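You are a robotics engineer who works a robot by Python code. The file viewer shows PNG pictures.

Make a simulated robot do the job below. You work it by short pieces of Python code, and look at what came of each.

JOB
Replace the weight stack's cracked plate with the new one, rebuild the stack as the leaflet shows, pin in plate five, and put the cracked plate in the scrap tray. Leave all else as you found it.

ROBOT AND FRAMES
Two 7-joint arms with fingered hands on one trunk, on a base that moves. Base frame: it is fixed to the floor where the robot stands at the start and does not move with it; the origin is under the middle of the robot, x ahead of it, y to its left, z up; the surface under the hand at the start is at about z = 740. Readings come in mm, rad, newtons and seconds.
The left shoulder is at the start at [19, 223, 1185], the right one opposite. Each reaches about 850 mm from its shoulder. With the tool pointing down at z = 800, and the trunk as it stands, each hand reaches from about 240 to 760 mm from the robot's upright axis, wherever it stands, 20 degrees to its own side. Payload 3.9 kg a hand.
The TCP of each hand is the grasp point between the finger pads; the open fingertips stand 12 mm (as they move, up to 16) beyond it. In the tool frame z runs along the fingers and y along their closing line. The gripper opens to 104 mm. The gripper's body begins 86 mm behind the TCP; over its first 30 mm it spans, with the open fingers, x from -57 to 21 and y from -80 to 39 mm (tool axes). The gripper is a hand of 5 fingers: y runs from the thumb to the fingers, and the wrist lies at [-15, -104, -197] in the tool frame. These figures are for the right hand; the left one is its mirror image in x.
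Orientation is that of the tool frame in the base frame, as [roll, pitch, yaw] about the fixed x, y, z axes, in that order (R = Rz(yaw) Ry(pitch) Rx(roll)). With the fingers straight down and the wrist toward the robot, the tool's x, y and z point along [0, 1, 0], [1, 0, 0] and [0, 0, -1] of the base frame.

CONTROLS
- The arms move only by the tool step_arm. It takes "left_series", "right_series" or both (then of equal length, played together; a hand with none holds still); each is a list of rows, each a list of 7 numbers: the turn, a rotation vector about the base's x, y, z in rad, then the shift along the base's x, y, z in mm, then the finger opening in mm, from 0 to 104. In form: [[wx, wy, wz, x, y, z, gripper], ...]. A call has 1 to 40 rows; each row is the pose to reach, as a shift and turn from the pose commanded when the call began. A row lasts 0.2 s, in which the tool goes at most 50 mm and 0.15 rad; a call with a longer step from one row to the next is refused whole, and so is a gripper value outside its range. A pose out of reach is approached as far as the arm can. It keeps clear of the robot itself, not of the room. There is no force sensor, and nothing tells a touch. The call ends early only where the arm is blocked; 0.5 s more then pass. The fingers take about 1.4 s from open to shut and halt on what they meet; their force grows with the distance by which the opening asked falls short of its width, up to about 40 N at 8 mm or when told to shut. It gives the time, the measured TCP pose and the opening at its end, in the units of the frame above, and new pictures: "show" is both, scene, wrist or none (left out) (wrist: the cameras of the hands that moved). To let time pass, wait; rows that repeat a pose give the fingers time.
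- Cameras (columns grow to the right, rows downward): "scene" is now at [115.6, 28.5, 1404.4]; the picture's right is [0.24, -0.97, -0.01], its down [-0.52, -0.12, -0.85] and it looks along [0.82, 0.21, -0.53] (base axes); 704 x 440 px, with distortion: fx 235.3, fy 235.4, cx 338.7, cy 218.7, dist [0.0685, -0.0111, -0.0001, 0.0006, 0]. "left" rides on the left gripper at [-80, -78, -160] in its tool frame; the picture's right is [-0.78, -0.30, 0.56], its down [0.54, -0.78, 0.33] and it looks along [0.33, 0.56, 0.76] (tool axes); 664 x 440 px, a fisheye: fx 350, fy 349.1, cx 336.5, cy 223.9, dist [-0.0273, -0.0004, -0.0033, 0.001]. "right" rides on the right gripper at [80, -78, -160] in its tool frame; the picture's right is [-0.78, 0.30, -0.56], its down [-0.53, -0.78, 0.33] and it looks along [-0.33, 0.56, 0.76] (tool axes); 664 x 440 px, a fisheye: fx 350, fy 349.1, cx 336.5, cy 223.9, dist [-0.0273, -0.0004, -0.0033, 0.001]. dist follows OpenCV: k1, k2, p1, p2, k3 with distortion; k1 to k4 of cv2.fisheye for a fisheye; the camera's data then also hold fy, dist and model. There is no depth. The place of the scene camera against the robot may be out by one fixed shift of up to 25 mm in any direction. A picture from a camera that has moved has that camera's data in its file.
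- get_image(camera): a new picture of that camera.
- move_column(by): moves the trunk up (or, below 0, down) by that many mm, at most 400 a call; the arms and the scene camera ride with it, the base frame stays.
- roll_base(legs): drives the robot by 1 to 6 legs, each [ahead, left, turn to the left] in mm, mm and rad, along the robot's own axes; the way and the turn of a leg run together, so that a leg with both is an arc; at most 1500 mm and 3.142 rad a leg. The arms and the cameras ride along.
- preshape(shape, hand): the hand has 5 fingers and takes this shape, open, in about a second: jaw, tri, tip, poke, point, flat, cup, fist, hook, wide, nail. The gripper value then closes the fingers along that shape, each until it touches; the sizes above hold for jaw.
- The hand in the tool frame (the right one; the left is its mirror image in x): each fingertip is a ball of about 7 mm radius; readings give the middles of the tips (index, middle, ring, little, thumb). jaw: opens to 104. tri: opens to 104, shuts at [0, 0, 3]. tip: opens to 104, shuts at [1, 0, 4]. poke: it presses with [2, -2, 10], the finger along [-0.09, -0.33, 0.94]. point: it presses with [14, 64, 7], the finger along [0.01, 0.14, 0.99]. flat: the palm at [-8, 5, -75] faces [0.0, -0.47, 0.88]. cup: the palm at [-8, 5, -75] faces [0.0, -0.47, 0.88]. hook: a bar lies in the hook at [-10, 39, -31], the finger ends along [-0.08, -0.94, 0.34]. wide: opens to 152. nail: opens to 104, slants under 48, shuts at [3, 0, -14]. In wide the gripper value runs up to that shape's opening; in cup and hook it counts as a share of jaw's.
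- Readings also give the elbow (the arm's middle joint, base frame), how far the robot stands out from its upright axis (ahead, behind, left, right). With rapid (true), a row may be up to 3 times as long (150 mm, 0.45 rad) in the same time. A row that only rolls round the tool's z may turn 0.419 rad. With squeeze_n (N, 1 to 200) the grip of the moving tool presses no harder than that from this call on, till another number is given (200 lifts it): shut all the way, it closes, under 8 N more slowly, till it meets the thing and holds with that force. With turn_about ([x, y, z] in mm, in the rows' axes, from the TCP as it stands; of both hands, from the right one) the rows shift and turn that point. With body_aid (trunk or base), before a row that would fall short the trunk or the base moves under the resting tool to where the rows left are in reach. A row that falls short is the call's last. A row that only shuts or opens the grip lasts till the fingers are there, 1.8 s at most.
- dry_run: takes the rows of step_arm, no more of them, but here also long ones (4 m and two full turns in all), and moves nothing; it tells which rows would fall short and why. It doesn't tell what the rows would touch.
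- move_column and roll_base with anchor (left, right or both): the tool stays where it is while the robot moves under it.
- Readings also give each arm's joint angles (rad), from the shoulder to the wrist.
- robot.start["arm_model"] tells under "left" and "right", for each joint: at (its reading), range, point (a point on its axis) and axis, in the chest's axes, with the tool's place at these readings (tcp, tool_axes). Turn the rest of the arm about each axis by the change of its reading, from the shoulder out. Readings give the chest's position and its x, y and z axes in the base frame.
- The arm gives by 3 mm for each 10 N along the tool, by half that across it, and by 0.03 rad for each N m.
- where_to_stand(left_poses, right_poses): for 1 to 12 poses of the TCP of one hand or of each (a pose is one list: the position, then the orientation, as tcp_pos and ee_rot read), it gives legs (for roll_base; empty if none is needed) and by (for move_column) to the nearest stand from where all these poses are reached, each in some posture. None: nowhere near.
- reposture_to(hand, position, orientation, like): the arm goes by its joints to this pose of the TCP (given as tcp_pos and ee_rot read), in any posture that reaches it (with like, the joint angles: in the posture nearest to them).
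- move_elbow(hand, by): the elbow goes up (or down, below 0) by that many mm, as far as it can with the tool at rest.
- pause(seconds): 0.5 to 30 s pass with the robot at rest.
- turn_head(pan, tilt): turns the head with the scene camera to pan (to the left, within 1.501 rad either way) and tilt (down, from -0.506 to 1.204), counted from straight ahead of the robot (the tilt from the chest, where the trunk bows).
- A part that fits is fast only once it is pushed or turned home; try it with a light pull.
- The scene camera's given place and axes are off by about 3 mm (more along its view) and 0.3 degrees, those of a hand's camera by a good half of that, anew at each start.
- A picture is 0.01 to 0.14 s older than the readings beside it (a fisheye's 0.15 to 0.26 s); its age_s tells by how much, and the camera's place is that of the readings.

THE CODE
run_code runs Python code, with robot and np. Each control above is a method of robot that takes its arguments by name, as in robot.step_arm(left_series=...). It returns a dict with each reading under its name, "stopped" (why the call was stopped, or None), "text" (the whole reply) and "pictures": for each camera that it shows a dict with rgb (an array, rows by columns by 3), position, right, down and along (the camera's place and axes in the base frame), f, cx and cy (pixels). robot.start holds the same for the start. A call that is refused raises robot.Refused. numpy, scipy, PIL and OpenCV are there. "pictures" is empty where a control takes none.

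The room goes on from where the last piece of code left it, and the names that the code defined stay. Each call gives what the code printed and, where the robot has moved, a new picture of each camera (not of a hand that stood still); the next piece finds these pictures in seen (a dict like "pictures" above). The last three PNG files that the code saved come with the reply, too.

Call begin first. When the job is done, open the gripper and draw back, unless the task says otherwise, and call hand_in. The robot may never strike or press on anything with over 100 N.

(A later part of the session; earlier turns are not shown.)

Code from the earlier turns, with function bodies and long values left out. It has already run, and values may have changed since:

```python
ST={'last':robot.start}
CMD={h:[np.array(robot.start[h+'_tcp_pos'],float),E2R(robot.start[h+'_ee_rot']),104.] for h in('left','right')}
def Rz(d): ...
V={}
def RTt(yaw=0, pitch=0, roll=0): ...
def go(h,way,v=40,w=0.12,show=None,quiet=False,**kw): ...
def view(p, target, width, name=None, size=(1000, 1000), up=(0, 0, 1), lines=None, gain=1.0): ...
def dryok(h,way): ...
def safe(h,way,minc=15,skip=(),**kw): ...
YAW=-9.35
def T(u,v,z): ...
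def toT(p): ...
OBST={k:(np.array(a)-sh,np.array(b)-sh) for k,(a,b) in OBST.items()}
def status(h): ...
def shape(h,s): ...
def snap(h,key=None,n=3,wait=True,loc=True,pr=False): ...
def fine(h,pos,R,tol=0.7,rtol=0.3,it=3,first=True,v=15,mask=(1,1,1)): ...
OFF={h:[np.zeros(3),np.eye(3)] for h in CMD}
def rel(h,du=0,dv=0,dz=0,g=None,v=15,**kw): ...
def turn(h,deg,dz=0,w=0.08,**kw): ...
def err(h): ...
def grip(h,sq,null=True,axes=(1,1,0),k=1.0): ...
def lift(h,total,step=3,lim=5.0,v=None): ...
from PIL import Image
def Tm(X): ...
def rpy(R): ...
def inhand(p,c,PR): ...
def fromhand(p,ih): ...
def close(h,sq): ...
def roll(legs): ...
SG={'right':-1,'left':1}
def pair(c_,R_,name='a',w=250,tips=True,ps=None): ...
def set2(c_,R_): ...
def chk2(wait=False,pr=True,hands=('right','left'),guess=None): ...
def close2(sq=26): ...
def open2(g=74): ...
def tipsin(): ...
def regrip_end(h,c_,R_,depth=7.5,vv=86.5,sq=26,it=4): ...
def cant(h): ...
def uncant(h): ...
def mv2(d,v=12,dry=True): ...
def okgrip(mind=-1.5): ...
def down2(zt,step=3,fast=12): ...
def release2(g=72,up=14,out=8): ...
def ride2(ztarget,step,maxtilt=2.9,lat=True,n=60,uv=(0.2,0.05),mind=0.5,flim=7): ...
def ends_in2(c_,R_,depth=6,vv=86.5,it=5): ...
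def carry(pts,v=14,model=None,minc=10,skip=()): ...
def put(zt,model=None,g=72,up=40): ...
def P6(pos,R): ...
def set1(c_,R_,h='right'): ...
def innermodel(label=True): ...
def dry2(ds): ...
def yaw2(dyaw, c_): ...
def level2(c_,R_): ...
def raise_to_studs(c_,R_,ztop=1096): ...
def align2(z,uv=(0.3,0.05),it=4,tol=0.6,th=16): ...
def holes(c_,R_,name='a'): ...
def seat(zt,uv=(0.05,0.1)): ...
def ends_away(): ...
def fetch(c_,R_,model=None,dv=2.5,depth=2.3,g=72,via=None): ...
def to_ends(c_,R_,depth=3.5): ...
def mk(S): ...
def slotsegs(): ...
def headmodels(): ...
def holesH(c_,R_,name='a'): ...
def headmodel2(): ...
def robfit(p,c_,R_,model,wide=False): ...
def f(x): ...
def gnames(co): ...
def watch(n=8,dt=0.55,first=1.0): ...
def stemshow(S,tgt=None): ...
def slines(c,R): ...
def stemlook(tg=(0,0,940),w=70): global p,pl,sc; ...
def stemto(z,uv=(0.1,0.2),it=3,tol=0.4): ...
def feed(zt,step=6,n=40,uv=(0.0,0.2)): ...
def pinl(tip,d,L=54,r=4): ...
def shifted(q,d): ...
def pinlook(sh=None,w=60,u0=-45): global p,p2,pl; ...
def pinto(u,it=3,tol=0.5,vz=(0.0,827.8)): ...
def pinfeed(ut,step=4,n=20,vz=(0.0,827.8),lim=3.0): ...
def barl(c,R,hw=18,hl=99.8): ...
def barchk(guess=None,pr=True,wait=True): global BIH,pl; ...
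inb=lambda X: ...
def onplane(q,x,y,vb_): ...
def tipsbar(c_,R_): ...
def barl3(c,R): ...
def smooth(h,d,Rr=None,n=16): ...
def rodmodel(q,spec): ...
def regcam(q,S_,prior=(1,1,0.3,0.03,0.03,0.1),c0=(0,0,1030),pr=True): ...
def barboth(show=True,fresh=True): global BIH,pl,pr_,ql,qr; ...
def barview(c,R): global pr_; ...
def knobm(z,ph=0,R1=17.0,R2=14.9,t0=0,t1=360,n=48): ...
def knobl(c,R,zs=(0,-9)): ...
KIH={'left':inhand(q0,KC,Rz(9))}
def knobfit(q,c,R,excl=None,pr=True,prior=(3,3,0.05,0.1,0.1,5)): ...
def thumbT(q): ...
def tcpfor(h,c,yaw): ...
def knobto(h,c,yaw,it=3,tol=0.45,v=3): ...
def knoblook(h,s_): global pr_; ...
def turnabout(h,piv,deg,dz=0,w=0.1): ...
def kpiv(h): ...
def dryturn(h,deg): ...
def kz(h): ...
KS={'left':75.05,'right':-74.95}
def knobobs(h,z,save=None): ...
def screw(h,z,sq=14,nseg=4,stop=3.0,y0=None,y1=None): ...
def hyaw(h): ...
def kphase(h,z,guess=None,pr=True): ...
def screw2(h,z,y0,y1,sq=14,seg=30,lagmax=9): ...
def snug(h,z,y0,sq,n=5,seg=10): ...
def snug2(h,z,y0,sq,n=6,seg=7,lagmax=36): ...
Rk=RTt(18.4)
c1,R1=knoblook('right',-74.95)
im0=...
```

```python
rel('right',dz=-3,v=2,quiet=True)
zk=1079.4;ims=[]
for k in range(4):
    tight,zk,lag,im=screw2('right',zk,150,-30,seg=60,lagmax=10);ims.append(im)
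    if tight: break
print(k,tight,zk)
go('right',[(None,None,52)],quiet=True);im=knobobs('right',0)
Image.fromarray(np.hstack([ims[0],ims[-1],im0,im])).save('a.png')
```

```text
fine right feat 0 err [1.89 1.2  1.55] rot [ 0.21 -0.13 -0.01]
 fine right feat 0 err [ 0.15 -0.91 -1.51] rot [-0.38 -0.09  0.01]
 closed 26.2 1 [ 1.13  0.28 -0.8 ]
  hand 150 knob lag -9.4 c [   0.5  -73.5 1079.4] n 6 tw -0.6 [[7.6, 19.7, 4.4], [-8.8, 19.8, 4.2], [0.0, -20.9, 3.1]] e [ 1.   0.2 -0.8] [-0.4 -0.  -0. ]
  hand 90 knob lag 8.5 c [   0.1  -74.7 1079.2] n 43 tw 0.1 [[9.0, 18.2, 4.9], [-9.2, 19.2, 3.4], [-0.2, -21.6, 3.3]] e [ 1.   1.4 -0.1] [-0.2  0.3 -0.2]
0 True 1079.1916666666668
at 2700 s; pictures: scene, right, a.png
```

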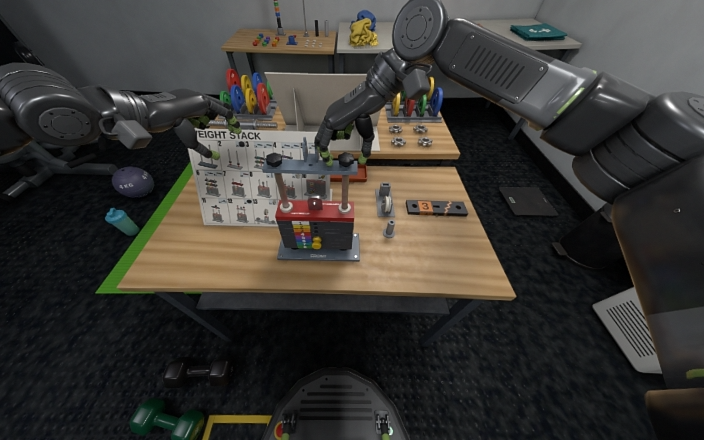

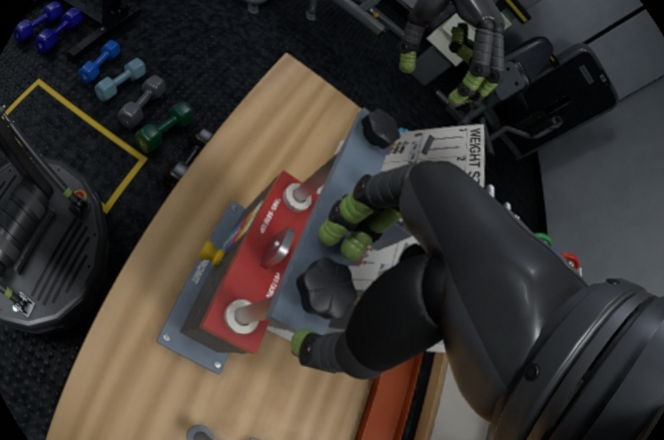

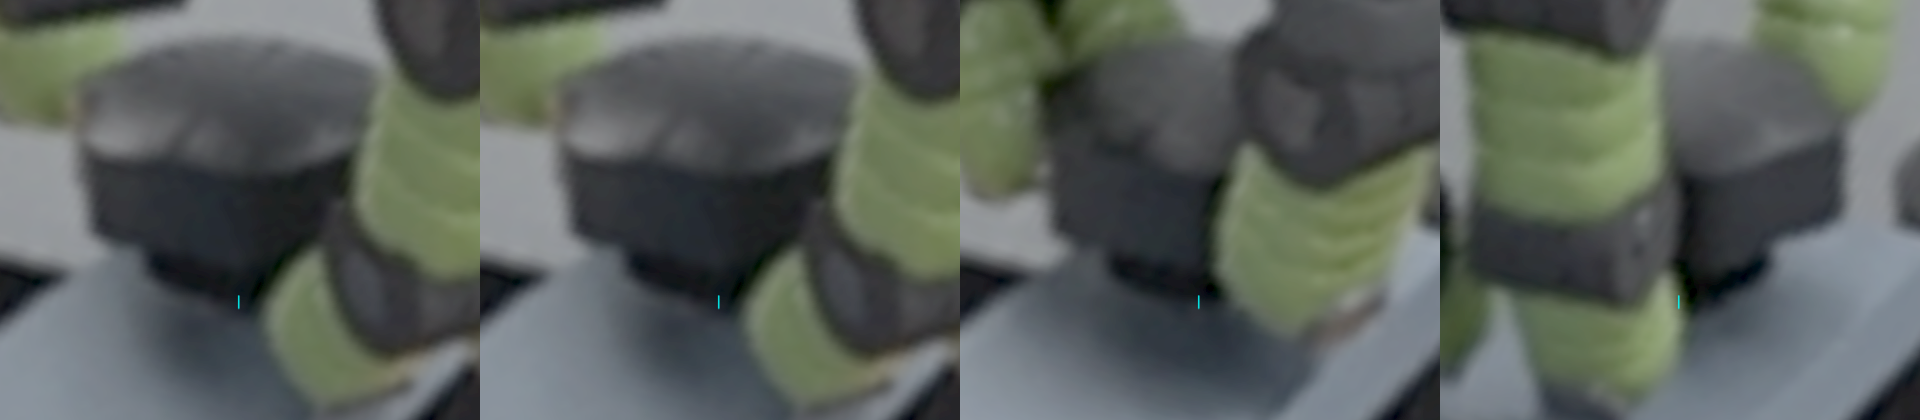

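```python
def kphase(h,z,guess=None,pr=True):
    q=snap(h,n=1);best=None;y=hyaw(h)
    for ph in (0,15,30,45):
        c,R=knobfit(q,np.array([0.2,KS[h],z]),Rz(y+ph),[thumbT(q)],pr=False,prior=(1.5,1.5,0.05,0.1,0.1,30));r=np.concatenate(ST['efobs'][1]);s_=(np.abs(r)<0.6).sum()
        if best is None or s_>best[0]: best=(s_,c,(rpy(R)[2]-y+20)%60-20)
    t=q['tips'][[0,1,4]];ST['kn']=best[0]
    if pr: print('  hand',round(y),'lag',round(best[2],1),'c',best[1].round(1),'n',best[0],'tw',round(t[:2,0].mean()-t[2,0],1),'e',err(h)[0].round(1),err(h)[1].round(1))
    return best[2]
def screw2(h,z,y0,y1,sq=14,seg=30,lagmax=9):
    go(h,[(None,None,52)],quiet=True)
    turn(h,y0-hyaw(h),w=0.14,quiet=True)
    OFF[h]=[CMD[h][0]-T(0.2,KS[h],z-0.6),np.eye(3)]
    fine(h,T(0.2,KS[h],z-0.6),RTt(y0),it=1,tol=1.2,rtol=0.6,first=False)
    im=knobobs(h,z);close(h,sq);l0=kphase(h,z);y=y0
    if ST['kn']<25: l0=None
    while y>y1+1:
        s_=min(seg,y-y1);turn(h,-s_,dz=-1.25*s_/360,w=0.1,quiet=True);y-=s_;z-=1.25*s_/360
        l=kphase(h,z)
        if abs(ST['last'][h+'_fingertips'][4][0])>6: return True,z,l,im
        if ST['kn']<25: continue
        if l0 is not None and abs((l-l0+30)%60-30)>lagmax: return True,z,l,im
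        l0=l
    return False,z,l,im
ims=[]
for k in range(5):
    tight,zk,lag,im=screw2('right',zk,150,-30,seg=45,lagmax=10);ims.append(im)
    if tight: break
print(k,tight,zk)
Image.fromarray(np.hstack(ims[-4:])).save('a.png')
```

```text
fine right feat 0 err [-0.36  0.65 -1.17] rot [-0.28  0.22  0.01]
 closed 25.3 1 [ 1.33  2.13 -0.9 ]
  hand 150 lag 11.5 c [   0.8  -75.4 1079.2] n 4 tw 0.2 e [ 1.3  2.  -1. ] [-0.4  0.3 -0.1]
  hand 105 lag 9.0 c [   1.5  -73.8 1079.1] n 31 tw 0.1 e [ 2.1 -0.4  0.1] [-0.2  0.3  0.1]
  hand 60 lag 11.0 c [   0.8  -74.6 1078.9] n 47 tw 0.1 e [ 1.3  0.8 -0.5] [ 0.1  0.4 -0.1]
  hand 15 lag 10.2 c [   0.4  -75.4 1078.7] n 35 tw 0.1 e [ 1.3  0.6 -0.3] [0.3 0.1 0. ]
  hand -30 lag 13.4 c [   0.   -75.3 1078.6] n 35 tw -1.1 e [ 1.   0.4 -0.5] [ 0.  -0.2 -0.2]
 fine right feat 0 err [ 0.64 -0.32 -1.19] rot [-0.04  0.29 -0.32]
 closed 24.8 1 [ 1.09  0.47 -1.47]
  hand 150 lag -10.0 c [  -0.4  -74.6 1078.6] n 7 tw -0.8 e [ 1.1  0.5 -1.5] [-0.   0.2 -0.4]
  hand 105 lag 14.8 c [  -0.2  -75.2 1078.5] n 35 tw -0.8 e [ 1.1  0.7 -1.3] [-0.2  0.3 -0.2]
  hand 60 lag 13.9 c [   0.7  -74.8 1078.3] n 46 tw -1.0 e [ 1.5  0.  -1.2] [ 0.1  0.2 -0.3]
  hand 15 lag 11.6 c [   0.7  -75.2 1078.1] n 32 tw -1.0 e [ 1.7 -0.4 -1.4] [ 0.3  0.2 -0. ]
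  hand -30 lag 15.2 c [  -0.2  -75.4 1078. ] n 32 tw -1.0 e [ 1.3 -0.8 -1.4] [ 0.2 -0.1 -0.1]
 fine right feat 0 err [-0.57 -0.55 -2.12] rot [-0.1  0.2  0.1]
 fine right feat 0 err [-0.52 -0.76 -0.13] rot [-0.05  0.16  0.09]
 closed 24.8 1 [-0.03  0.81 -1.35]
  hand 150 lag 17.6 c [   2.3  -76.2 1077.9] n 9 tw -0.0 e [-0.   0.8 -1.3] [-0.2  0.3  0.2]
  hand 105 lag 14.5 c [   0.7  -75.5 1077.8] n 31 tw -1.0 e [ 0.7  1.  -1.4] [-0.1  0.4  0.1]
  hand 60 lag 14.5 c [   0.6  -75.  1077.7] n 44 tw -0.9 e [ 0.8  0.3 -1.1] [ 0.1  0.3 -0.3]
  hand 15 lag 14.1 c [   0.8  -75.2 1077.5] n 35 tw 0.9 e [ 1. -0. -1.] [ 0.2  0.  -0.2]
  hand -30 lag 15.8 c [  -0.2  -75.4 1077.3] n 35 tw -0.5 e [ 2.3 -1.5 -1.4] [ 0.  -0.2 -0. ]
 fine right feat 0 err [ 0.41 -0.73 -0.94] rot [-0.1   0.07 -0.24]
 closed 25.5 1 [ 1.41 -0.57 -0.92]
  hand 150 lag -8.8 c [   1.2  -75.7 1077.3] n 5 tw -0.2 e [ 1.4 -0.6 -0.9] [-0.2  0.2 -0.4]
  hand 105 lag 16.8 c [  -1.   -75.9 1077.2] n 35 tw -0.5 e [ 0.3  0.5 -1.2] [-0.1  0.1  0.1]
  hand 60 lag 17.3 c [   0.7  -75.1 1077. ] n 47 tw 1.5 e [ 0.6  0.4 -1. ] [ 0.1  0.1 -0. ]
  hand 15 lag 17.1 c [   0.5  -75.1 1076.9] n 37 tw 0.4 e [ 0.9  0.2 -1.1] [0.1 0.2 0.1]
  hand -30 lag 17.3 c [  -0.1  -75.3 1076.7] n 35 tw -0.2 e [ 1.5 -0.3 -0.8] [-0.  -0.3  0.1]
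 fine right feat 0 err [ 0.23  0.41 -1.26] rot [0.07 0.09 0.02]
 fine right feat 0 err [-0.13 -0.35 -0.38] rot [ 0.14  0.11 -0.04]
 closed 25.0 1 [ 0.58  1.13 -3.07]
  hand 150 lag 2.9 c [   1.1  -72.8 1076.7] n 10 tw -0.8 e [ 0.9  0.9 -0.5] [0.1 0.3 0.1]
  hand 105 lag 18.2 c [   0.4  -76.9 1076.6] n 35 tw 0.7 e [ 0.8  0.6 -0.3] [0.1 0.3 0. ]
  hand 60 lag 18.4 c [   0.9  -74.9 1076.4] n 48 tw 1.3 e [ 1.7 -0.2 -1. ] [0.2 0.5 0.2]
  hand 15 lag 17.7 c [   0.4  -75.2 1076.3] n 32 tw 0.1 e [ 1.3 -0.7 -2.3] [-0.1  0.3 -0.4]
  hand -30 lag 17.7 c [  -0.2  -75.3 1076.1] n 32 tw 0.7 e [ 2.4 -1.  -1. ] [-0.  -0.1 -0.1]
4 False 1076.0666666666668
at 2803 s; pictures: scene, right, a.png
```

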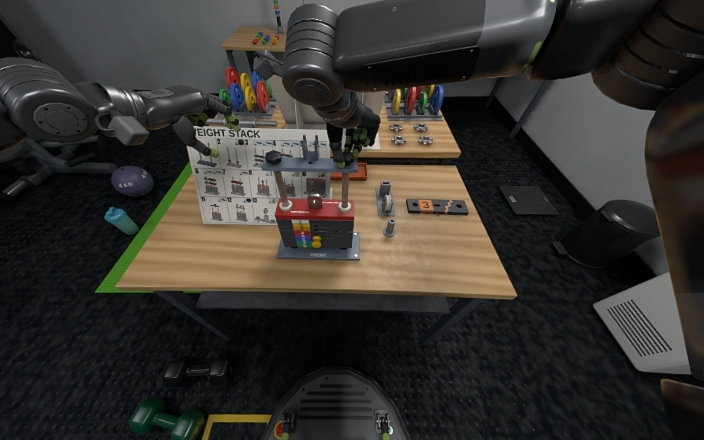

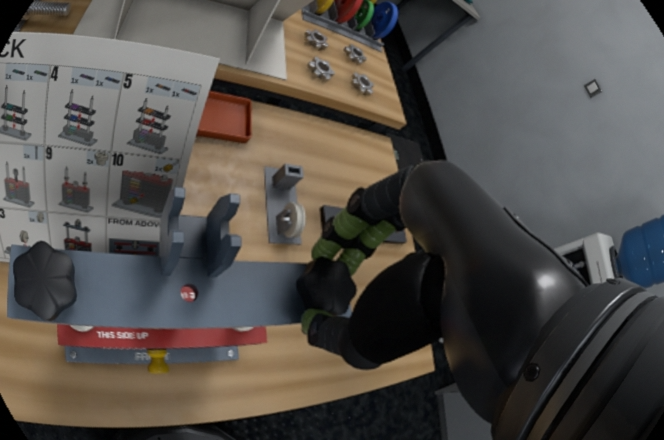

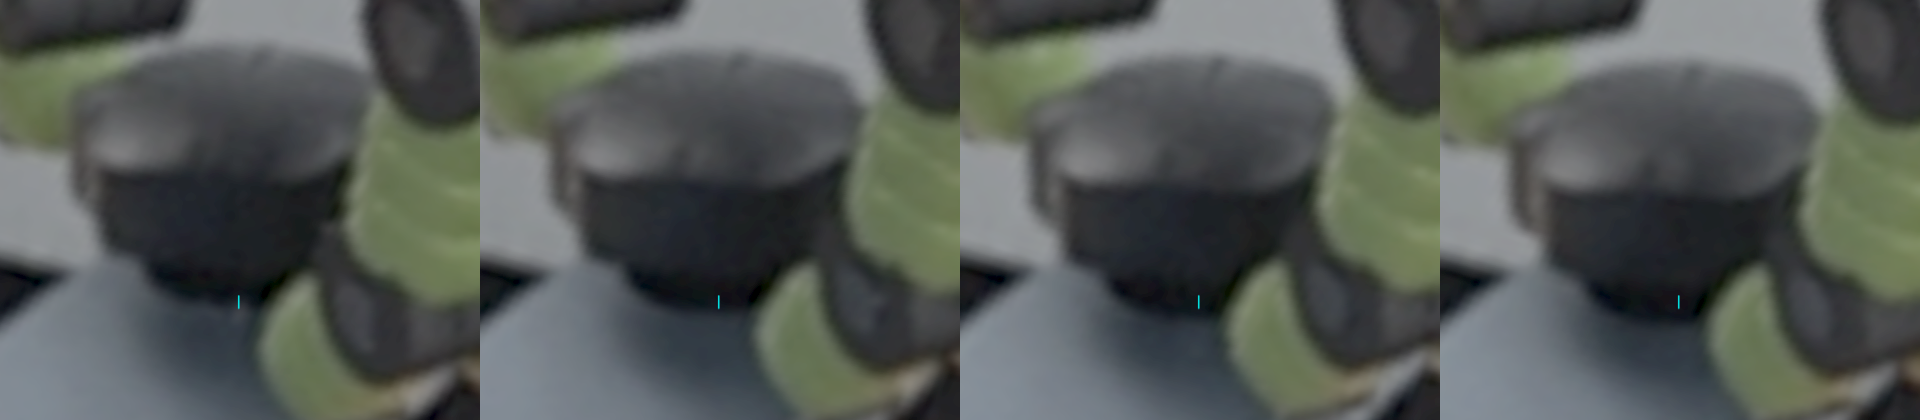

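```python
ims=[]
for k in range(5):
    tight,zk,lag,im=screw2('right',zk,100,-20,seg=24,lagmax=9);ims.append(im)
    if tight: break
print(k,tight,zk,hyaw('right'),lag)
go('right',[(None,None,52)],quiet=True);l=kphase('right',zk);print((hyaw('right')+l)%60)
Image.fromarray(np.hstack(ims[-4:])).save('a.png')
```

```text
fine right feat 0 err [-1.09 -1.36  1.11] rot [ 0.09  0.04 -0.13]
 fine right feat 0 err [-0.27  0.77 -0.42] rot [-0.53  0.11  0.27]
 closed 25.1 2 [ 0.39  1.01 -1.59]
  hand 100 lag 9.4 c [  -0.6  -74.9 1076.1] n 32 tw -0.5 e [ 0.4  1.  -1.6] [-0.3  0.4  0. ]
  hand 76 lag 13.6 c [   0.   -74.5 1076. ] n 36 tw 1.0 e [ 0.5  0.7 -1.9] [ 0.   0.4 -0.5]
  hand 52 lag 11.8 c [   0.8  -74.9 1075.9] n 47 tw 1.0 e [ 2.3 -0.8 -1. ] [-0.1  0.2 -0.1]
  hand 28 lag 9.7 c [   0.7  -75.1 1075.8] n 40 tw -0.6 e [ 0.9 -1.6 -1.5] [ 0.4 -0.1 -0.4]
  hand 4 lag 10.9 c [   0.2  -75.5 1075.8] n 26 tw -0.7 e [ 1.  -2.7 -0.6] [-0.  -0.2 -0.2]
  hand -20 lag 13.7 c [  -0.2  -75.3 1075.7] n 35 tw -0.7 e [ 1.  -1.9 -0.5] [ 0.2 -0.2 -0.3]
 fine right feat 0 err [ 0.67  1.22 -1.64] rot [-0.46  0.14 -0.01]
 fine right feat 0 err [ 1.32  0.56 -0.47] rot [-0.03 -0.33 -0.04]
 closed 24.7 1 [ 2.54  1.7  -2.37]
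  hand 100 lag 11.3 c [   0.2  -75.8 1075.7] n 43 tw 0.7 e [ 2.5  1.7 -2.4] [-0.2 -0.1 -0.1]
  hand 76 lag 15.0 c [   0.3  -74.6 1075.6] n 46 tw 0.6 e [ 1.9  1.6 -1.9] [0.  0.3 0.1]
  hand 52 lag 13.3 c [   0.4  -74.7 1075.5] n 47 tw 1.0 e [3.  0.3 0.1] [-0.1 -0.1 -0.3]
  hand 28 lag 14.9 c [   0.6  -75.  1075.4] n 44 tw 0.6 e [ 3.  -0.  -0.1] [ 0.3 -0.  -0.3]
  hand 4 lag 16.6 c [   0.2  -75.3 1075.4] n 29 tw 0.6 e [ 1.6 -0.3 -0.3] [-0.  -0.3 -0.4]
  hand -20 lag 14.8 c [  -0.2  -75.4 1075.3] n 34 tw -0.5 e [ 1.9 -1.8 -1.7] [ 0.  -0.2 -0.5]
 fine right feat 0 err [-0.4   0.17  0.45] rot [ 0.02 -0.13  0.01]
 closed 26.4 1 [ 0.32  0.42 -2.15]
  hand 100 lag 12.9 c [   1.1  -74.7 1075.3] n 30 tw 0.7 e [ 0.3  0.4 -2.2] [-0.1  0.2 -0. ]
  hand 76 lag 14.7 c [  -0.8  -75.  1075.2] n 32 tw -0.9 e [ 0.5  1.2 -1.4] [-0.1  0.3  0.1]
  hand 52 lag 15.5 c [   0.7  -74.9 1075.1] n 46 tw 0.2 e [ 0.7  1.2 -1.2] [-0.1  0.4  0.2]
  hand 28 lag 15.8 c [   0.7  -75.1 1075. ] n 44 tw 1.6 e [ 1.5  0.9 -0.4] [-0.1  0.2 -0.2]
  hand 4 lag 15.5 c [   0.3  -75.4 1074.9] n 31 tw 0.7 e [ 1.6 -0.4 -1.9] [-0.3 -0.1 -0.4]
  hand -20 lag 14.7 c [   0.1  -75.4 1074.8] n 35 tw -0.8 e [ 1.1 -0.4 -1.7] [-0.1 -0.1 -0.4]
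 fine right feat 0 err [-0.46 -1.48  1.11] rot [ 0.17 -0.11  0.09]
 fine right feat 0 err [-0.46  0.57 -0.54] rot [ 0.24 -0.12  0.19]
 closed 25.0 1 [-0.35  0.23 -1.99]
  hand 100 lag 13.8 c [   0.5  -74.5 1074.8] n 30 tw 0.1 e [-0.2  0.2 -2. ] [0.2 0.2 0.2]
  hand 76 lag 20.5 c [   0.5  -74.3 1074.8] n 45 tw 0.5 e [-0.1  0.4 -2. ] [-0.2  0.1  0.4]
  hand 52 lag 21.7 c [   0.6  -74.7 1074.7] n 46 tw 0.9 e [ 3.1  0.2 -1.5] [0.2 0.1 0.2]
  hand 28 lag 25.1 c [   0.8  -75.  1074.6] n 43 tw 0.3 e [ 2.7  0.1 -1.3] [-0.1  0.1  0.2]
  hand 4 lag -14.9 c [   1.   -74.9 1074.5] n 20 tw -6.2 e [0.6 4.5 0.2] [ 0.2 -0.1  0.1]
  hand -20 lag 11.4 c [   0.5  -75.5 1074.4] n 25 tw 2.4 e [ 2.2  4.7 -1.3] [ 0.5 -0.5  0.7]
3 True 1074.4000000000017 -20.07508392467689 11.443567444303337
  hand -20 lag 13.9 c [   0.   -75.6 1074.4] n 36 tw 0.1 e [ 0.2  1.1 -2.5] [ 0.2  0.3 -0.2]
53.78641329715647
at 2885 s; pictures: scene, right, a.png
```

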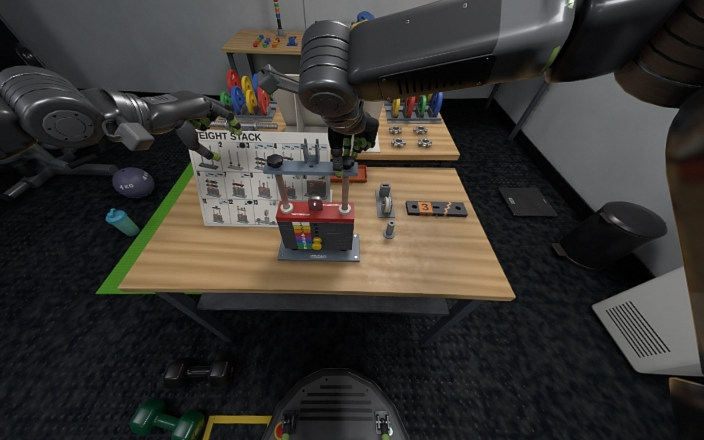

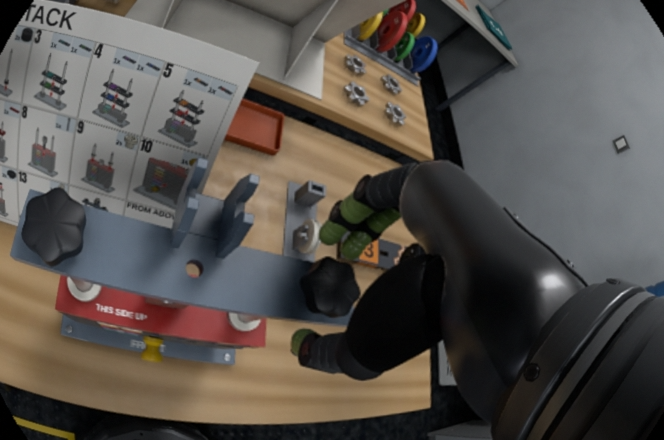

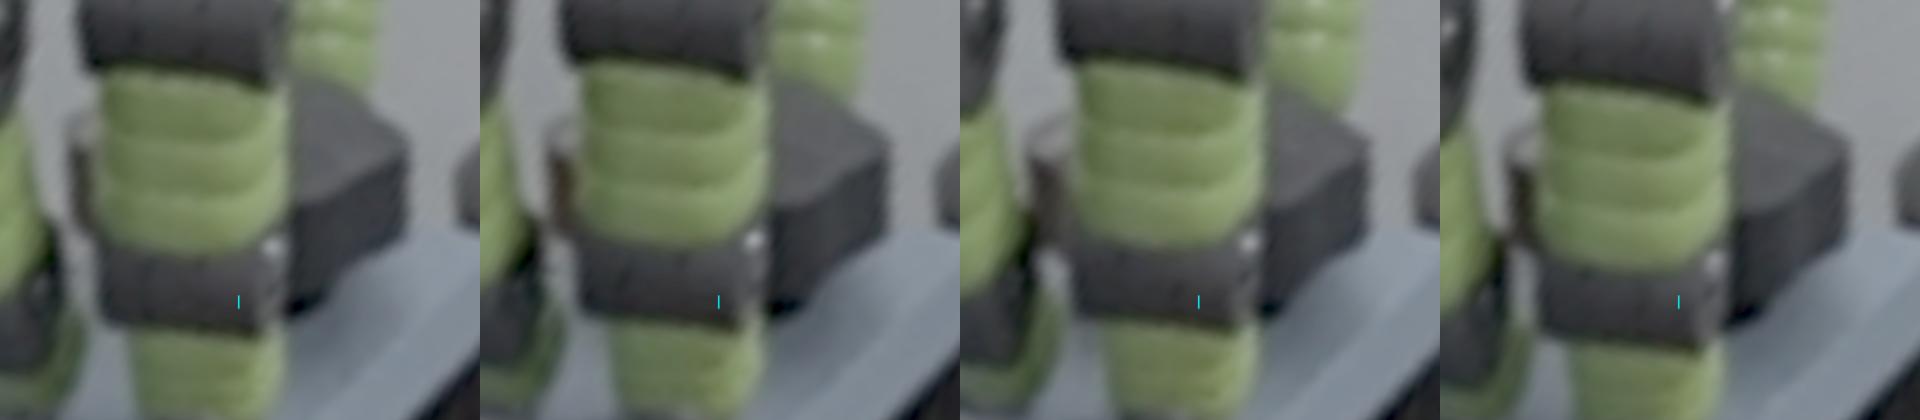

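```python
snug2('right',1074.6,47,24,n=9,seg=8,lagmax=33)
```

```text
fine right feat 71 err [ 0.08  1.44 -0.93] rot [-0.3   0.07 -0.13]
 fine right feat 72 err [ 0.33 -0.74  0.14] rot [-0.32  0.12 -0.16]
 closed 22.2 1 [ 0.62 -0.93 -2.56]
  hand 47 lag 4.8 c [   0.5  -74.9 1074.6] n 47 tw -1.4 e [ 0.6 -0.9 -2.6] [-0.1  0.  -0.3]
  hand 39 lag 13.8 c [   0.6  -75.  1074.6] n 47 tw 2.6 e [ 0.5 -0.2 -2.1] [-0.   0.2  0.5]
     knob at 52.9 moved -1.0
  hand 31 lag 19.2 c [   0.9  -75.1 1074.6] n 47 tw 2.1 e [ 0.5  1.1 -1.3] [0.  0.3 0.4]
     knob at 50.3 moved 2.6
  hand 23 lag 18.1 c [   0.7  -75.2 1074.6] n 44 tw 0.4 e [ 0.6  1.2 -1.3] [-0.2  0.3  0.3]
     knob at 41.2 moved 9.1
  hand 15 lag 19.5 c [   1.   -75.2 1074.6] n 39 tw -0.6 e [ 0.5  1.5 -1.5] [0.3 0.  0.3]
     knob at 34.6 moved 6.6
  hand 7 lag 21.5 c [   0.5  -75.2 1074.6] n 34 tw -0.6 e [ 0.5  1.6 -1.6] [0.1 0.2 0.5]
     knob at 28.6 moved 6.1
  hand -1 lag 31.3 c [   0.2  -74.1 1074.6] n 18 tw -15.3 e [ 6.6  3.6 -3.8] [ 0.2  0.1 -0.1]
     knob at 30.4 moved -1.8
  hand -1 lag 24.3 c [   0.2  -75.3 1074.6] n 37 tw -1.1 e [ 1.4  1.5 -1. ] [ 0.1  0.2 -0.2]
 released: knob at 23.4 mod60 23.4
at 2903 s; pictures: scene, right
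```

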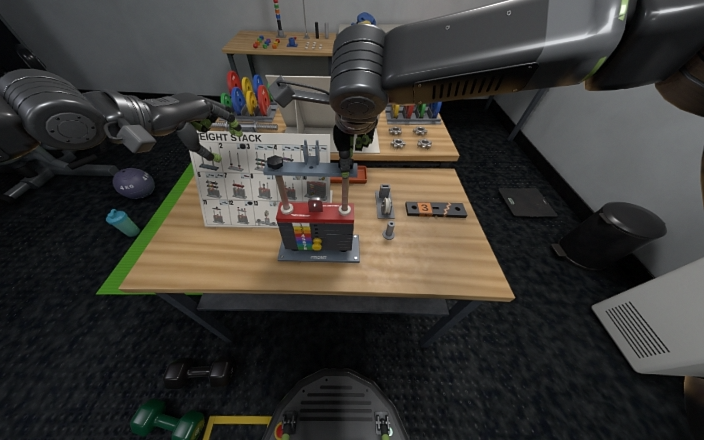

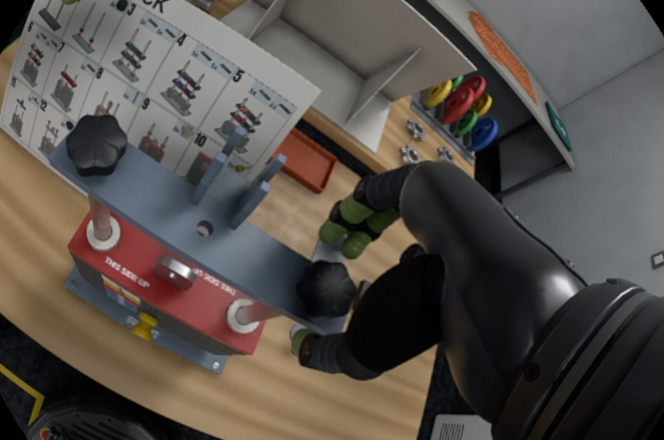

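```python
snug2('right',1074.6,76,30,n=8,seg=7,lagmax=33)
```

```text
fine right feat 45 err [-0.23  1.34  0.54] rot [0.07 0.16 0.01]
 fine right feat 31 err [ 1.59 -0.81  0.44] rot [ 0.08  0.18 -0.04]
 closed 20.6 1 [ 2.1  1.1 -0.5]
  hand 76 lag 6.1 c [  -0.5  -74.5 1074.6] n 37 tw 0.3 e [ 2.1  1.1 -0.5] [-0.   0.5 -0.3]
  hand 69 lag 14.0 c [   1.   -74.5 1074.6] n 49 tw 3.4 e [ 1.2  1.5 -0.7] [0.2 0.3 0.1]
     knob at 83.0 moved -0.9
  hand 62 lag 20.7 c [   0.6  -74.6 1074.6] n 47 tw 4.8 e [-0.1  2.1 -1.4] [0.3 0.1 0.7]
     knob at 82.7 moved 0.3
  hand 55 lag 27.9 c [   0.7  -74.7 1074.7] n 48 tw 3.6 e [-1.1  2.8 -1.2] [0.1 0.5 1. ]
     knob at 82.9 moved -0.2
  hand 48 lag 22.0 c [   0.6  -74.8 1074.6] n 45 tw -1.1 e [ 1.7 -1.   0.1] [0.4 0.2 0.4]
     knob at 70.0 moved 12.9
  hand 41 lag 26.8 c [   0.8  -75.  1074.6] n 45 tw -4.4 e [ 0.7 -2.  -1.3] [0.4 0.2 0.2]
     knob at 67.8 moved 2.2
  hand 34 lag 33.3 c [   0.6  -75.  1074.6] n 43 tw 0.4 e [ 3.9 -1.7 -1.5] [ 0.2  0.1 -0.1]
     knob at 67.3 moved 0.5
  hand 34 lag 34.0 c [   0.7  -75.1 1074.6] n 47 tw -0.2 e [ 0.6  1.  -0.2] [ 0.2  0.1 -0.1]
 released: knob at 68.0 mod60 8.0
at 2922 s; pictures: scene, right
```

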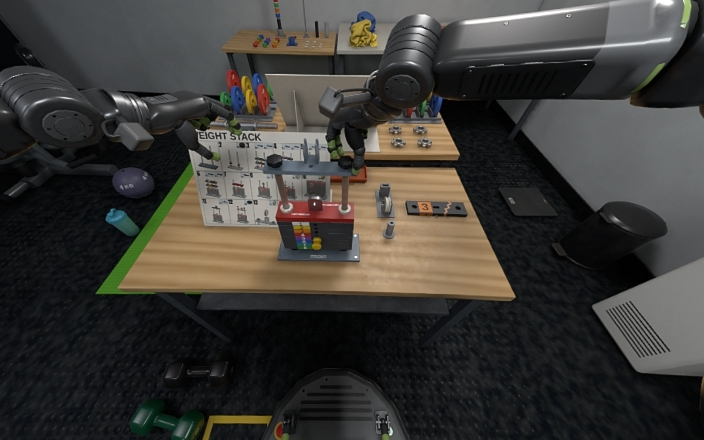

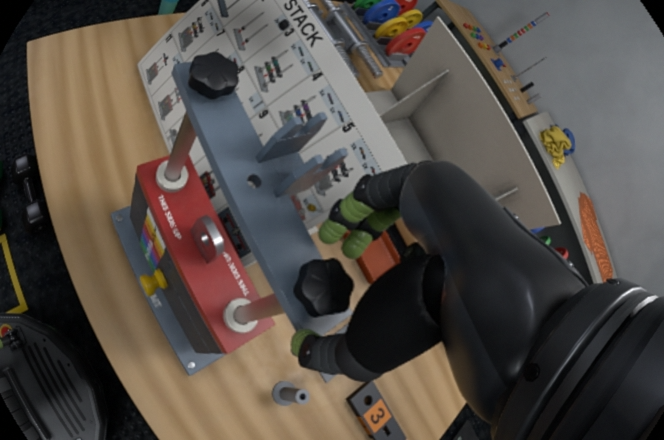

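```python
OBST['knobR']=(np.array([-17.,-92,1058]),np.array([17.,-58,1078]))
q=V['knobs']
for s_ in (75.05,-74.95):
    out=[]
    for ph in (0,15,30,45):
        c,R=knobfit(q,np.array([0.2,s_,1074.8]),Rz(ph),None,pr=False,prior=(0.3,0.3,3,0.1,0.1,30));r=np.concatenate(ST['efobs'][1]);out.append(((np.abs(r)<0.6).sum(),c.round(1),round(rpy(R)[2]%60,1)))
    print('start',max(out,key=lambda o:o[0]))
rel('right',dz=24,v=8,quiet=True)
OFF['right']=[np.zeros(3),np.eye(3)]
fine('right',T(0.27,-75.04,1100.05),RTt(0),v=8,it=1)
q2=snap('right','knobs_end')
for s_ in (75.05,-74.95):
    out=[]
    for ph in (0,15,30,45):
        c,R=knobfit(q2,np.array([0.2,s_,1074.8]),Rz(ph),None,pr=False,prior=(0.3,0.3,3,0.1,0.1,30));r=np.concatenate(ST['efobs'][1]);out.append(((np.abs(r)<0.6).sum(),c.round(1),round(rpy(R)[2]%60,1)))
    print('now',max(out,key=lambda o:o[0]))
Image.fromarray(np.vstack([np.hstack([view(x,T(0,s_,1068),60,size=(600,450),gain=1.7,lines=knobl((0.2,s_,1074.8),np.eye(3),(-16.5,)))['out'] for x in (q,q2)]) for s_ in (75,-75)])).save('a.png')
rel('right',dz=40,v=15,quiet=True)
safe('right',[(T(20,-200,1130),RTt(45),52),(T(120,-225,1000),RTt(90),52)],v=30)
shape('right','tip')
go('right',[(T(159.7,-225.4,860),RTt(90),45)],v=25)
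q=snap('right','pu1',pr=True);print(toT(V['cradle_after']['ep']))
Image.fromarray(np.hstack([view(x,T(159.7,-225.4,778),80,size=(700,700))['out'] for x in (V['cradle_after'],q)])).save('b.png')
```

```text
start (np.int64(60), array([  -1.3,   74.5, 1077.5]), np.float64(30.2))
start (np.int64(61), array([  -1.2,  -74. , 1078. ]), np.float64(29.3))
 fine right feat 110 err [ 0.84 -0.12 -1.02] rot [0.13 0.11 0.07]
 fine right feat 110 err [-0.36  0.95  0.1 ] rot [0.1  0.13 0.13]
now (np.int64(60), array([  -1.1,   74.6, 1077.3]), np.float64(37.7))
now (np.int64(59), array([  -0.8,  -74.2, 1077.3]), np.float64(9.0))
min clear 51 at [   5.69 -112.46 1137.64]
clear {'knobR': (51, 0)}
every row is in reach
right t 2930.7 T [ 119.57 -224.51 1000.1 ] err [-0.43  0.49  0.1 ] rot [0.21 0.23 0.15] g 52.9 q [ 1.57  0.32 -1.5   0.48  2.15 -1.48 -1.42]
right t 2933.4 T [ 130.19 -222.56  964.  ] err [-29.51   2.84 104.  ] rot [ 0.15  0.29 -0.02] g 42.5 q [ 1.54  0.1  -1.47  0.04  2.12 -1.56 -1.64]
  !! right hand out of reach, approached as far as the arm can row 2 (row 2: joint 4 at its end (1 is at the shoulder); short by 12.0 mm and 0.0 rad)
Traceback (most recent call last):
  File "code293", line 21, in <module>
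    go('right',[(T(159.7,-225.4,860),RTt(90),45)],v=25)
    ~~^^^^^^^^^^^^^^^^^^^^^^^^^^^^^^^^^^^^^^^^^^^^^^^^^
  File "code14", line 20, in go
    status(h); sync(h); raise RuntimeError('move ended early')
                        ^^^^^^^^^^^^^^^^^^^^^^^^^^^^^^^^^^^^^^
RuntimeError: move ended early
at 2933 s; pictures: scene, right, a.png
```

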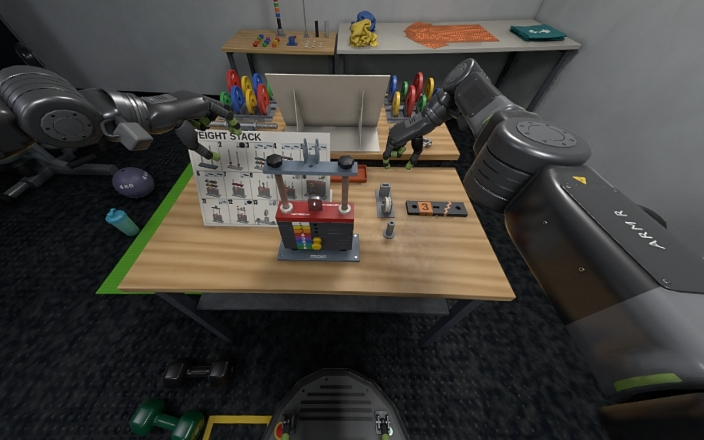

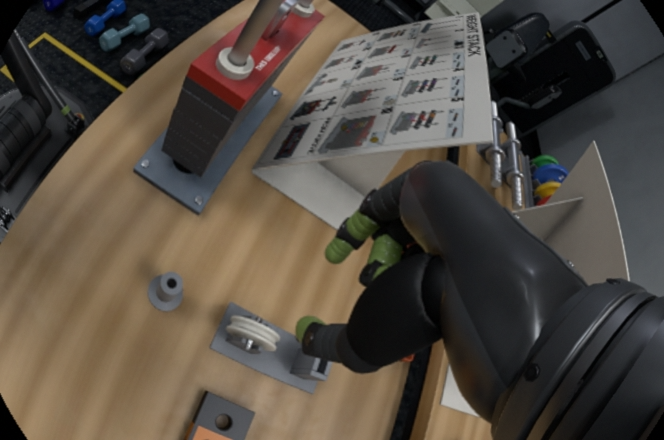

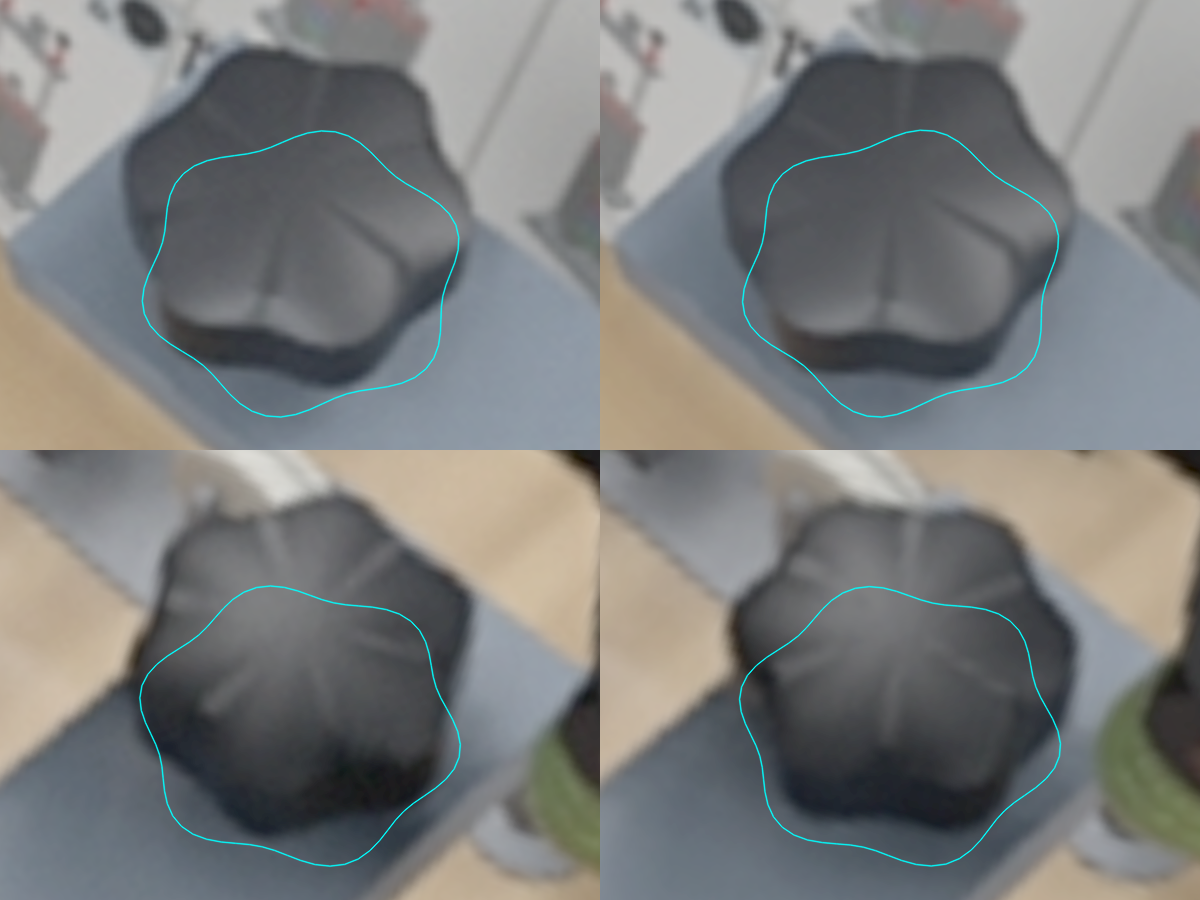

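```python
print(YAW)
safe('right',[(T(70,-206,1000),RTt(90),45)],v=25)
safe('left',[(T(-54,194,1105),RTt(-32,26),52)],v=25)
r=roll([[82,-19,0]])
for h in SG: status(h)
print(dryok('right',[(T(159.7,-225.4,860),RTt(90)),(T(159.7,-225.4,795),RTt(90)),(T(159.7,-225.4,900),RTt(90)),(T(100,-200,1100),RTt(90)),(T(40,-120,1170),RTt(90)),(T(25,0,1165),RTt(90)),(T(25,0,1111),RTt(90))]))
```

```text
-9.35
min clear 67 at [  70. -206. 1000.]
clear {}
every row is in reach
right t 2935.0 T [  69.26 -208.27  999.5 ] err [-0.74 -2.27 -0.5 ] rot [-0.21 -0.23 -0.25] g 42.9 q [ 1.59  0.57 -1.55  1.05  2.14 -1.28 -1.16]
min clear 65 at [  16.    178.17 1096.67]
clear {}
every row is in reach
left t 2937.0 T [ -57.84  198.08 1104.4 ] err [-3.84  4.08 -0.6 ] rot [-0.02 -0.04  0.17] g 52.9 q [ 2.    1.46 -1.87  2.19  1.42 -0.55  0.28]
None [213.0, 199.7, -0.137] [-424.99  -77.84    0.  ]
right t 2938.6 T [ 154.04 -224.61  996.5 ] err [0. 0. 0.] rot [0. 0. 0.] g 42.9 q [ 1.59  0.57 -1.55  1.04  2.14 -1.28 -1.16]
left t 2938.6 T [  29.53  180.74 1103.4 ] err [0. 0. 0.] rot [0. 0. 0.] g 52.9 q [ 2.    1.46 -1.87  2.19  1.42 -0.55  0.28]
every row is in reach
True
at 2939 s; pictures: scene, right, left
```

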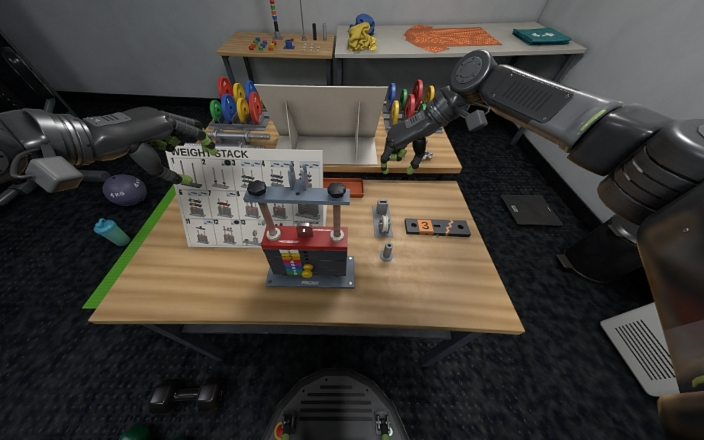

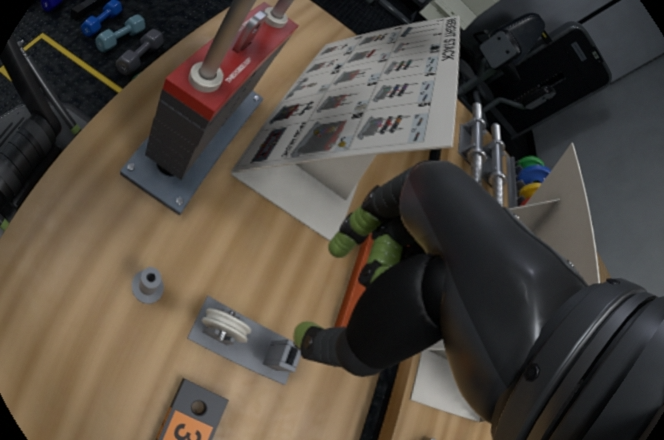

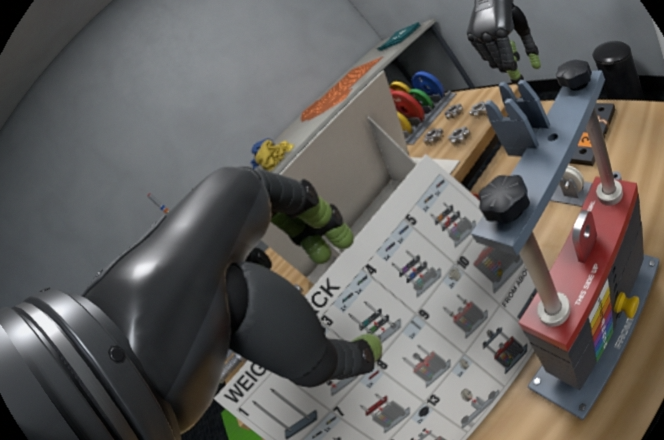

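```python
OFF['right']=[np.zeros(3),np.eye(3)]
qa=snap('right','pu0',pr=True)
go('right',[(T(159.7,-225.4,850),RTt(90),45)],v=25,quiet=True)
fine('right',T(159.7,-225.4,840),RTt(90),it=1)
q=snap('right','pu1',pr=True);print(toT(V['cradle_after']['ep']))
def pull_l(c,R=np.eye(3),r=25,hw=7,ar=4,al=17):
    t=np.linspace(0,2*np.pi,49);g=lambda rr,v_:list(Tm(np.array(c)+np.c_[rr*np.cos(t),v_+0*t,rr*np.sin(t)]@R.T))
    return [g(r,hw),g(r,-hw),g(ar,al),g(ar,-al)]
PC=np.array([159.7,-225.4,774])
Image.fromarray(np.hstack([view(x,T(*PC),80,size=(650,700),lines=pull_l(PC))['out'] for x in (V['cradle_after'],q,V['st2'])])).save('a.png')
```

```text
snap right feat 73 cam [ 151.5  -223.54 1001.2 ] read [ 152.32 -225.2   999.4 ] cmd [ 154.04 -224.61  996.5 ]
 fine right feat 19 err [-0.96 -0.66  2.51] rot [-0.16  0.05  0.1 ]
 fine right feat 0 err [-0.75 -0.21  0.31] rot [-0.09  0.02  0.1 ]
 snap right feat 0 cam [ 158.73 -225.98  841.25] read [ 159.39 -225.05  838.9 ] cmd [ 160.52 -224.84  837.87]
[ 158.7  -224.74  847.23]
at 2944 s; pictures: scene, right, a.png
```

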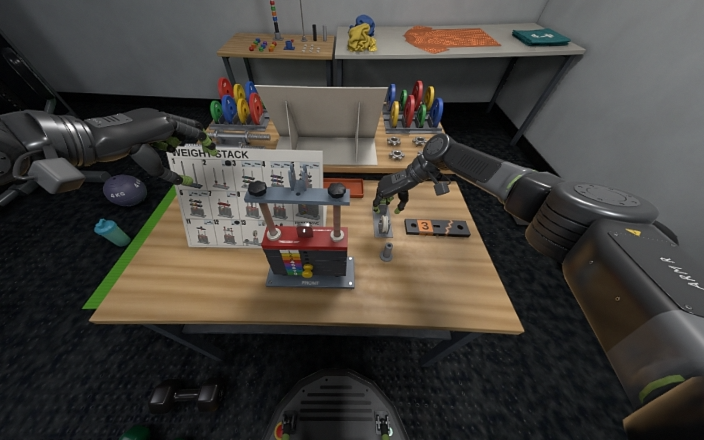

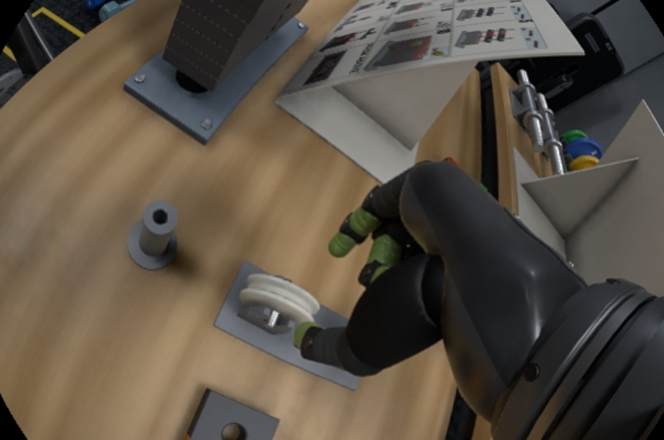

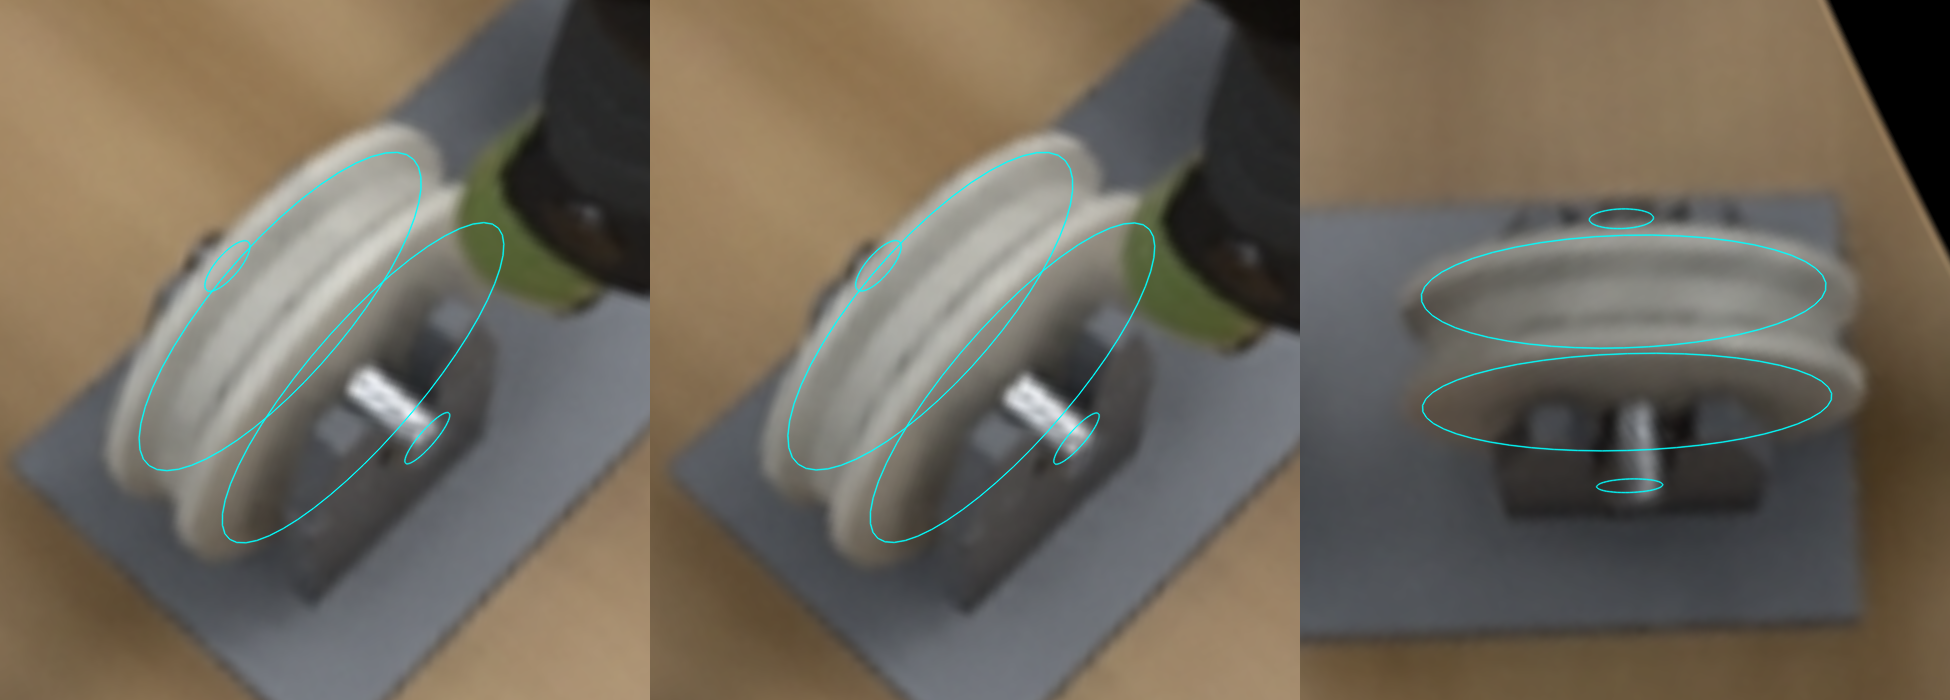

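```python
def pull_l(c,R=np.eye(3),r=28,hw=7,ar=4,al=17):
    t=np.linspace(0,2*np.pi,49);g=lambda rr,v_:list(Tm(np.array(c)+np.c_[rr*np.cos(t),v_+0*t,rr*np.sin(t)]@R.T))
    return [g(r,hw),g(r,-hw),g(ar,al),g(ar,-al)]
def arcv(r,v_,t0,t1,n=14):
    t=np.radians(np.linspace(t0,t1,n));return np.c_[r*np.cos(t),v_+0*t,r*np.sin(t)],np.c_[-np.sin(t),0*t,np.cos(t)]
fine('right',T(159.4,-225.2,795.5),RTt(90),v=8,it=3,tol=0.6)
q=snap('right','pu2',pr=True)
grip('right',12)
q0=snap('right','pu3',pr=True)
ok=lift('right',12,step=4,lim=3.5) and lift('right',40,step=10,lim=4)
q1=snap('right','pu4',pr=True);print(q1['tips'][[0,4]].tolist(),ST['last']['right_grip_width'])
PC=np.array([159.4,-225.2,774]);PUH=inhand(q0,PC,np.eye(3))
Image.fromarray(np.hstack([view(x,x['ep']-[0,0,18],80,size=(650,700),lines=pull_l(*fromhand(x,PUH)))['out'] for x in (q,q0,q1)])).save('a.png')
```

```text
fine right feat 0 err [0.41 0.95 1.19] rot [-0.1   0.02  0.13]
 fine right feat 0 err [ 1.58 -0.29  0.34] rot [0.37 0.13 0.03]
 fine right feat 0 err [-0.69 -0.67  0.1 ] rot [-0.05 -0.06  0.12]
 fine right feat 0 err [ 0.16 -0.12 -0.36] rot [-0.05 -0.05  0.12]
 snap right feat 0 cam [ 159.91 -225.43  795.9 ] read [ 158.99 -225.12  794.  ] cmd [ 159.12 -224.63  791.98]
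grip 10.8 defl [ 0.31 -0.66  0.1 ] [-0.    0.   -0.11] [[1.4, 11.8, 4.0], [-9.6, -4.2, -56.6], [-24.8, -6.4, -64.8], [-36.2, -6.0, -69.0], [0.4, -14.6, 2.9]]
  after null [-0.02  0.1   0.1 ] [-0.    0.   -0.11]
 snap right feat 0 cam [ 160.23 -226.    795.56] read [ 159.48 -225.64  794.2 ] cmd [ 159.43 -225.29  791.98]
[[-1.0, 2.6, -0.7], [-0.7, 0.8, 0.1], [0.4, 0.8, 0.1]]
[[-1.6, 1.0, 0.4], [-1.4, 2.3, 0.8], [-1.0, 1.4, 0.0], [-1.0, -0.7, -0.8]]
 snap right feat 19 cam [ 159.09 -225.76  846.73] read [ 158.48 -226.31  845.3 ] cmd [ 159.43 -225.29  843.98]
[[1.5, 12.9, 3.6], [0.1, -13.6, 2.9]] 10.7
at 2962 s; pictures: scene, right, a.png
```

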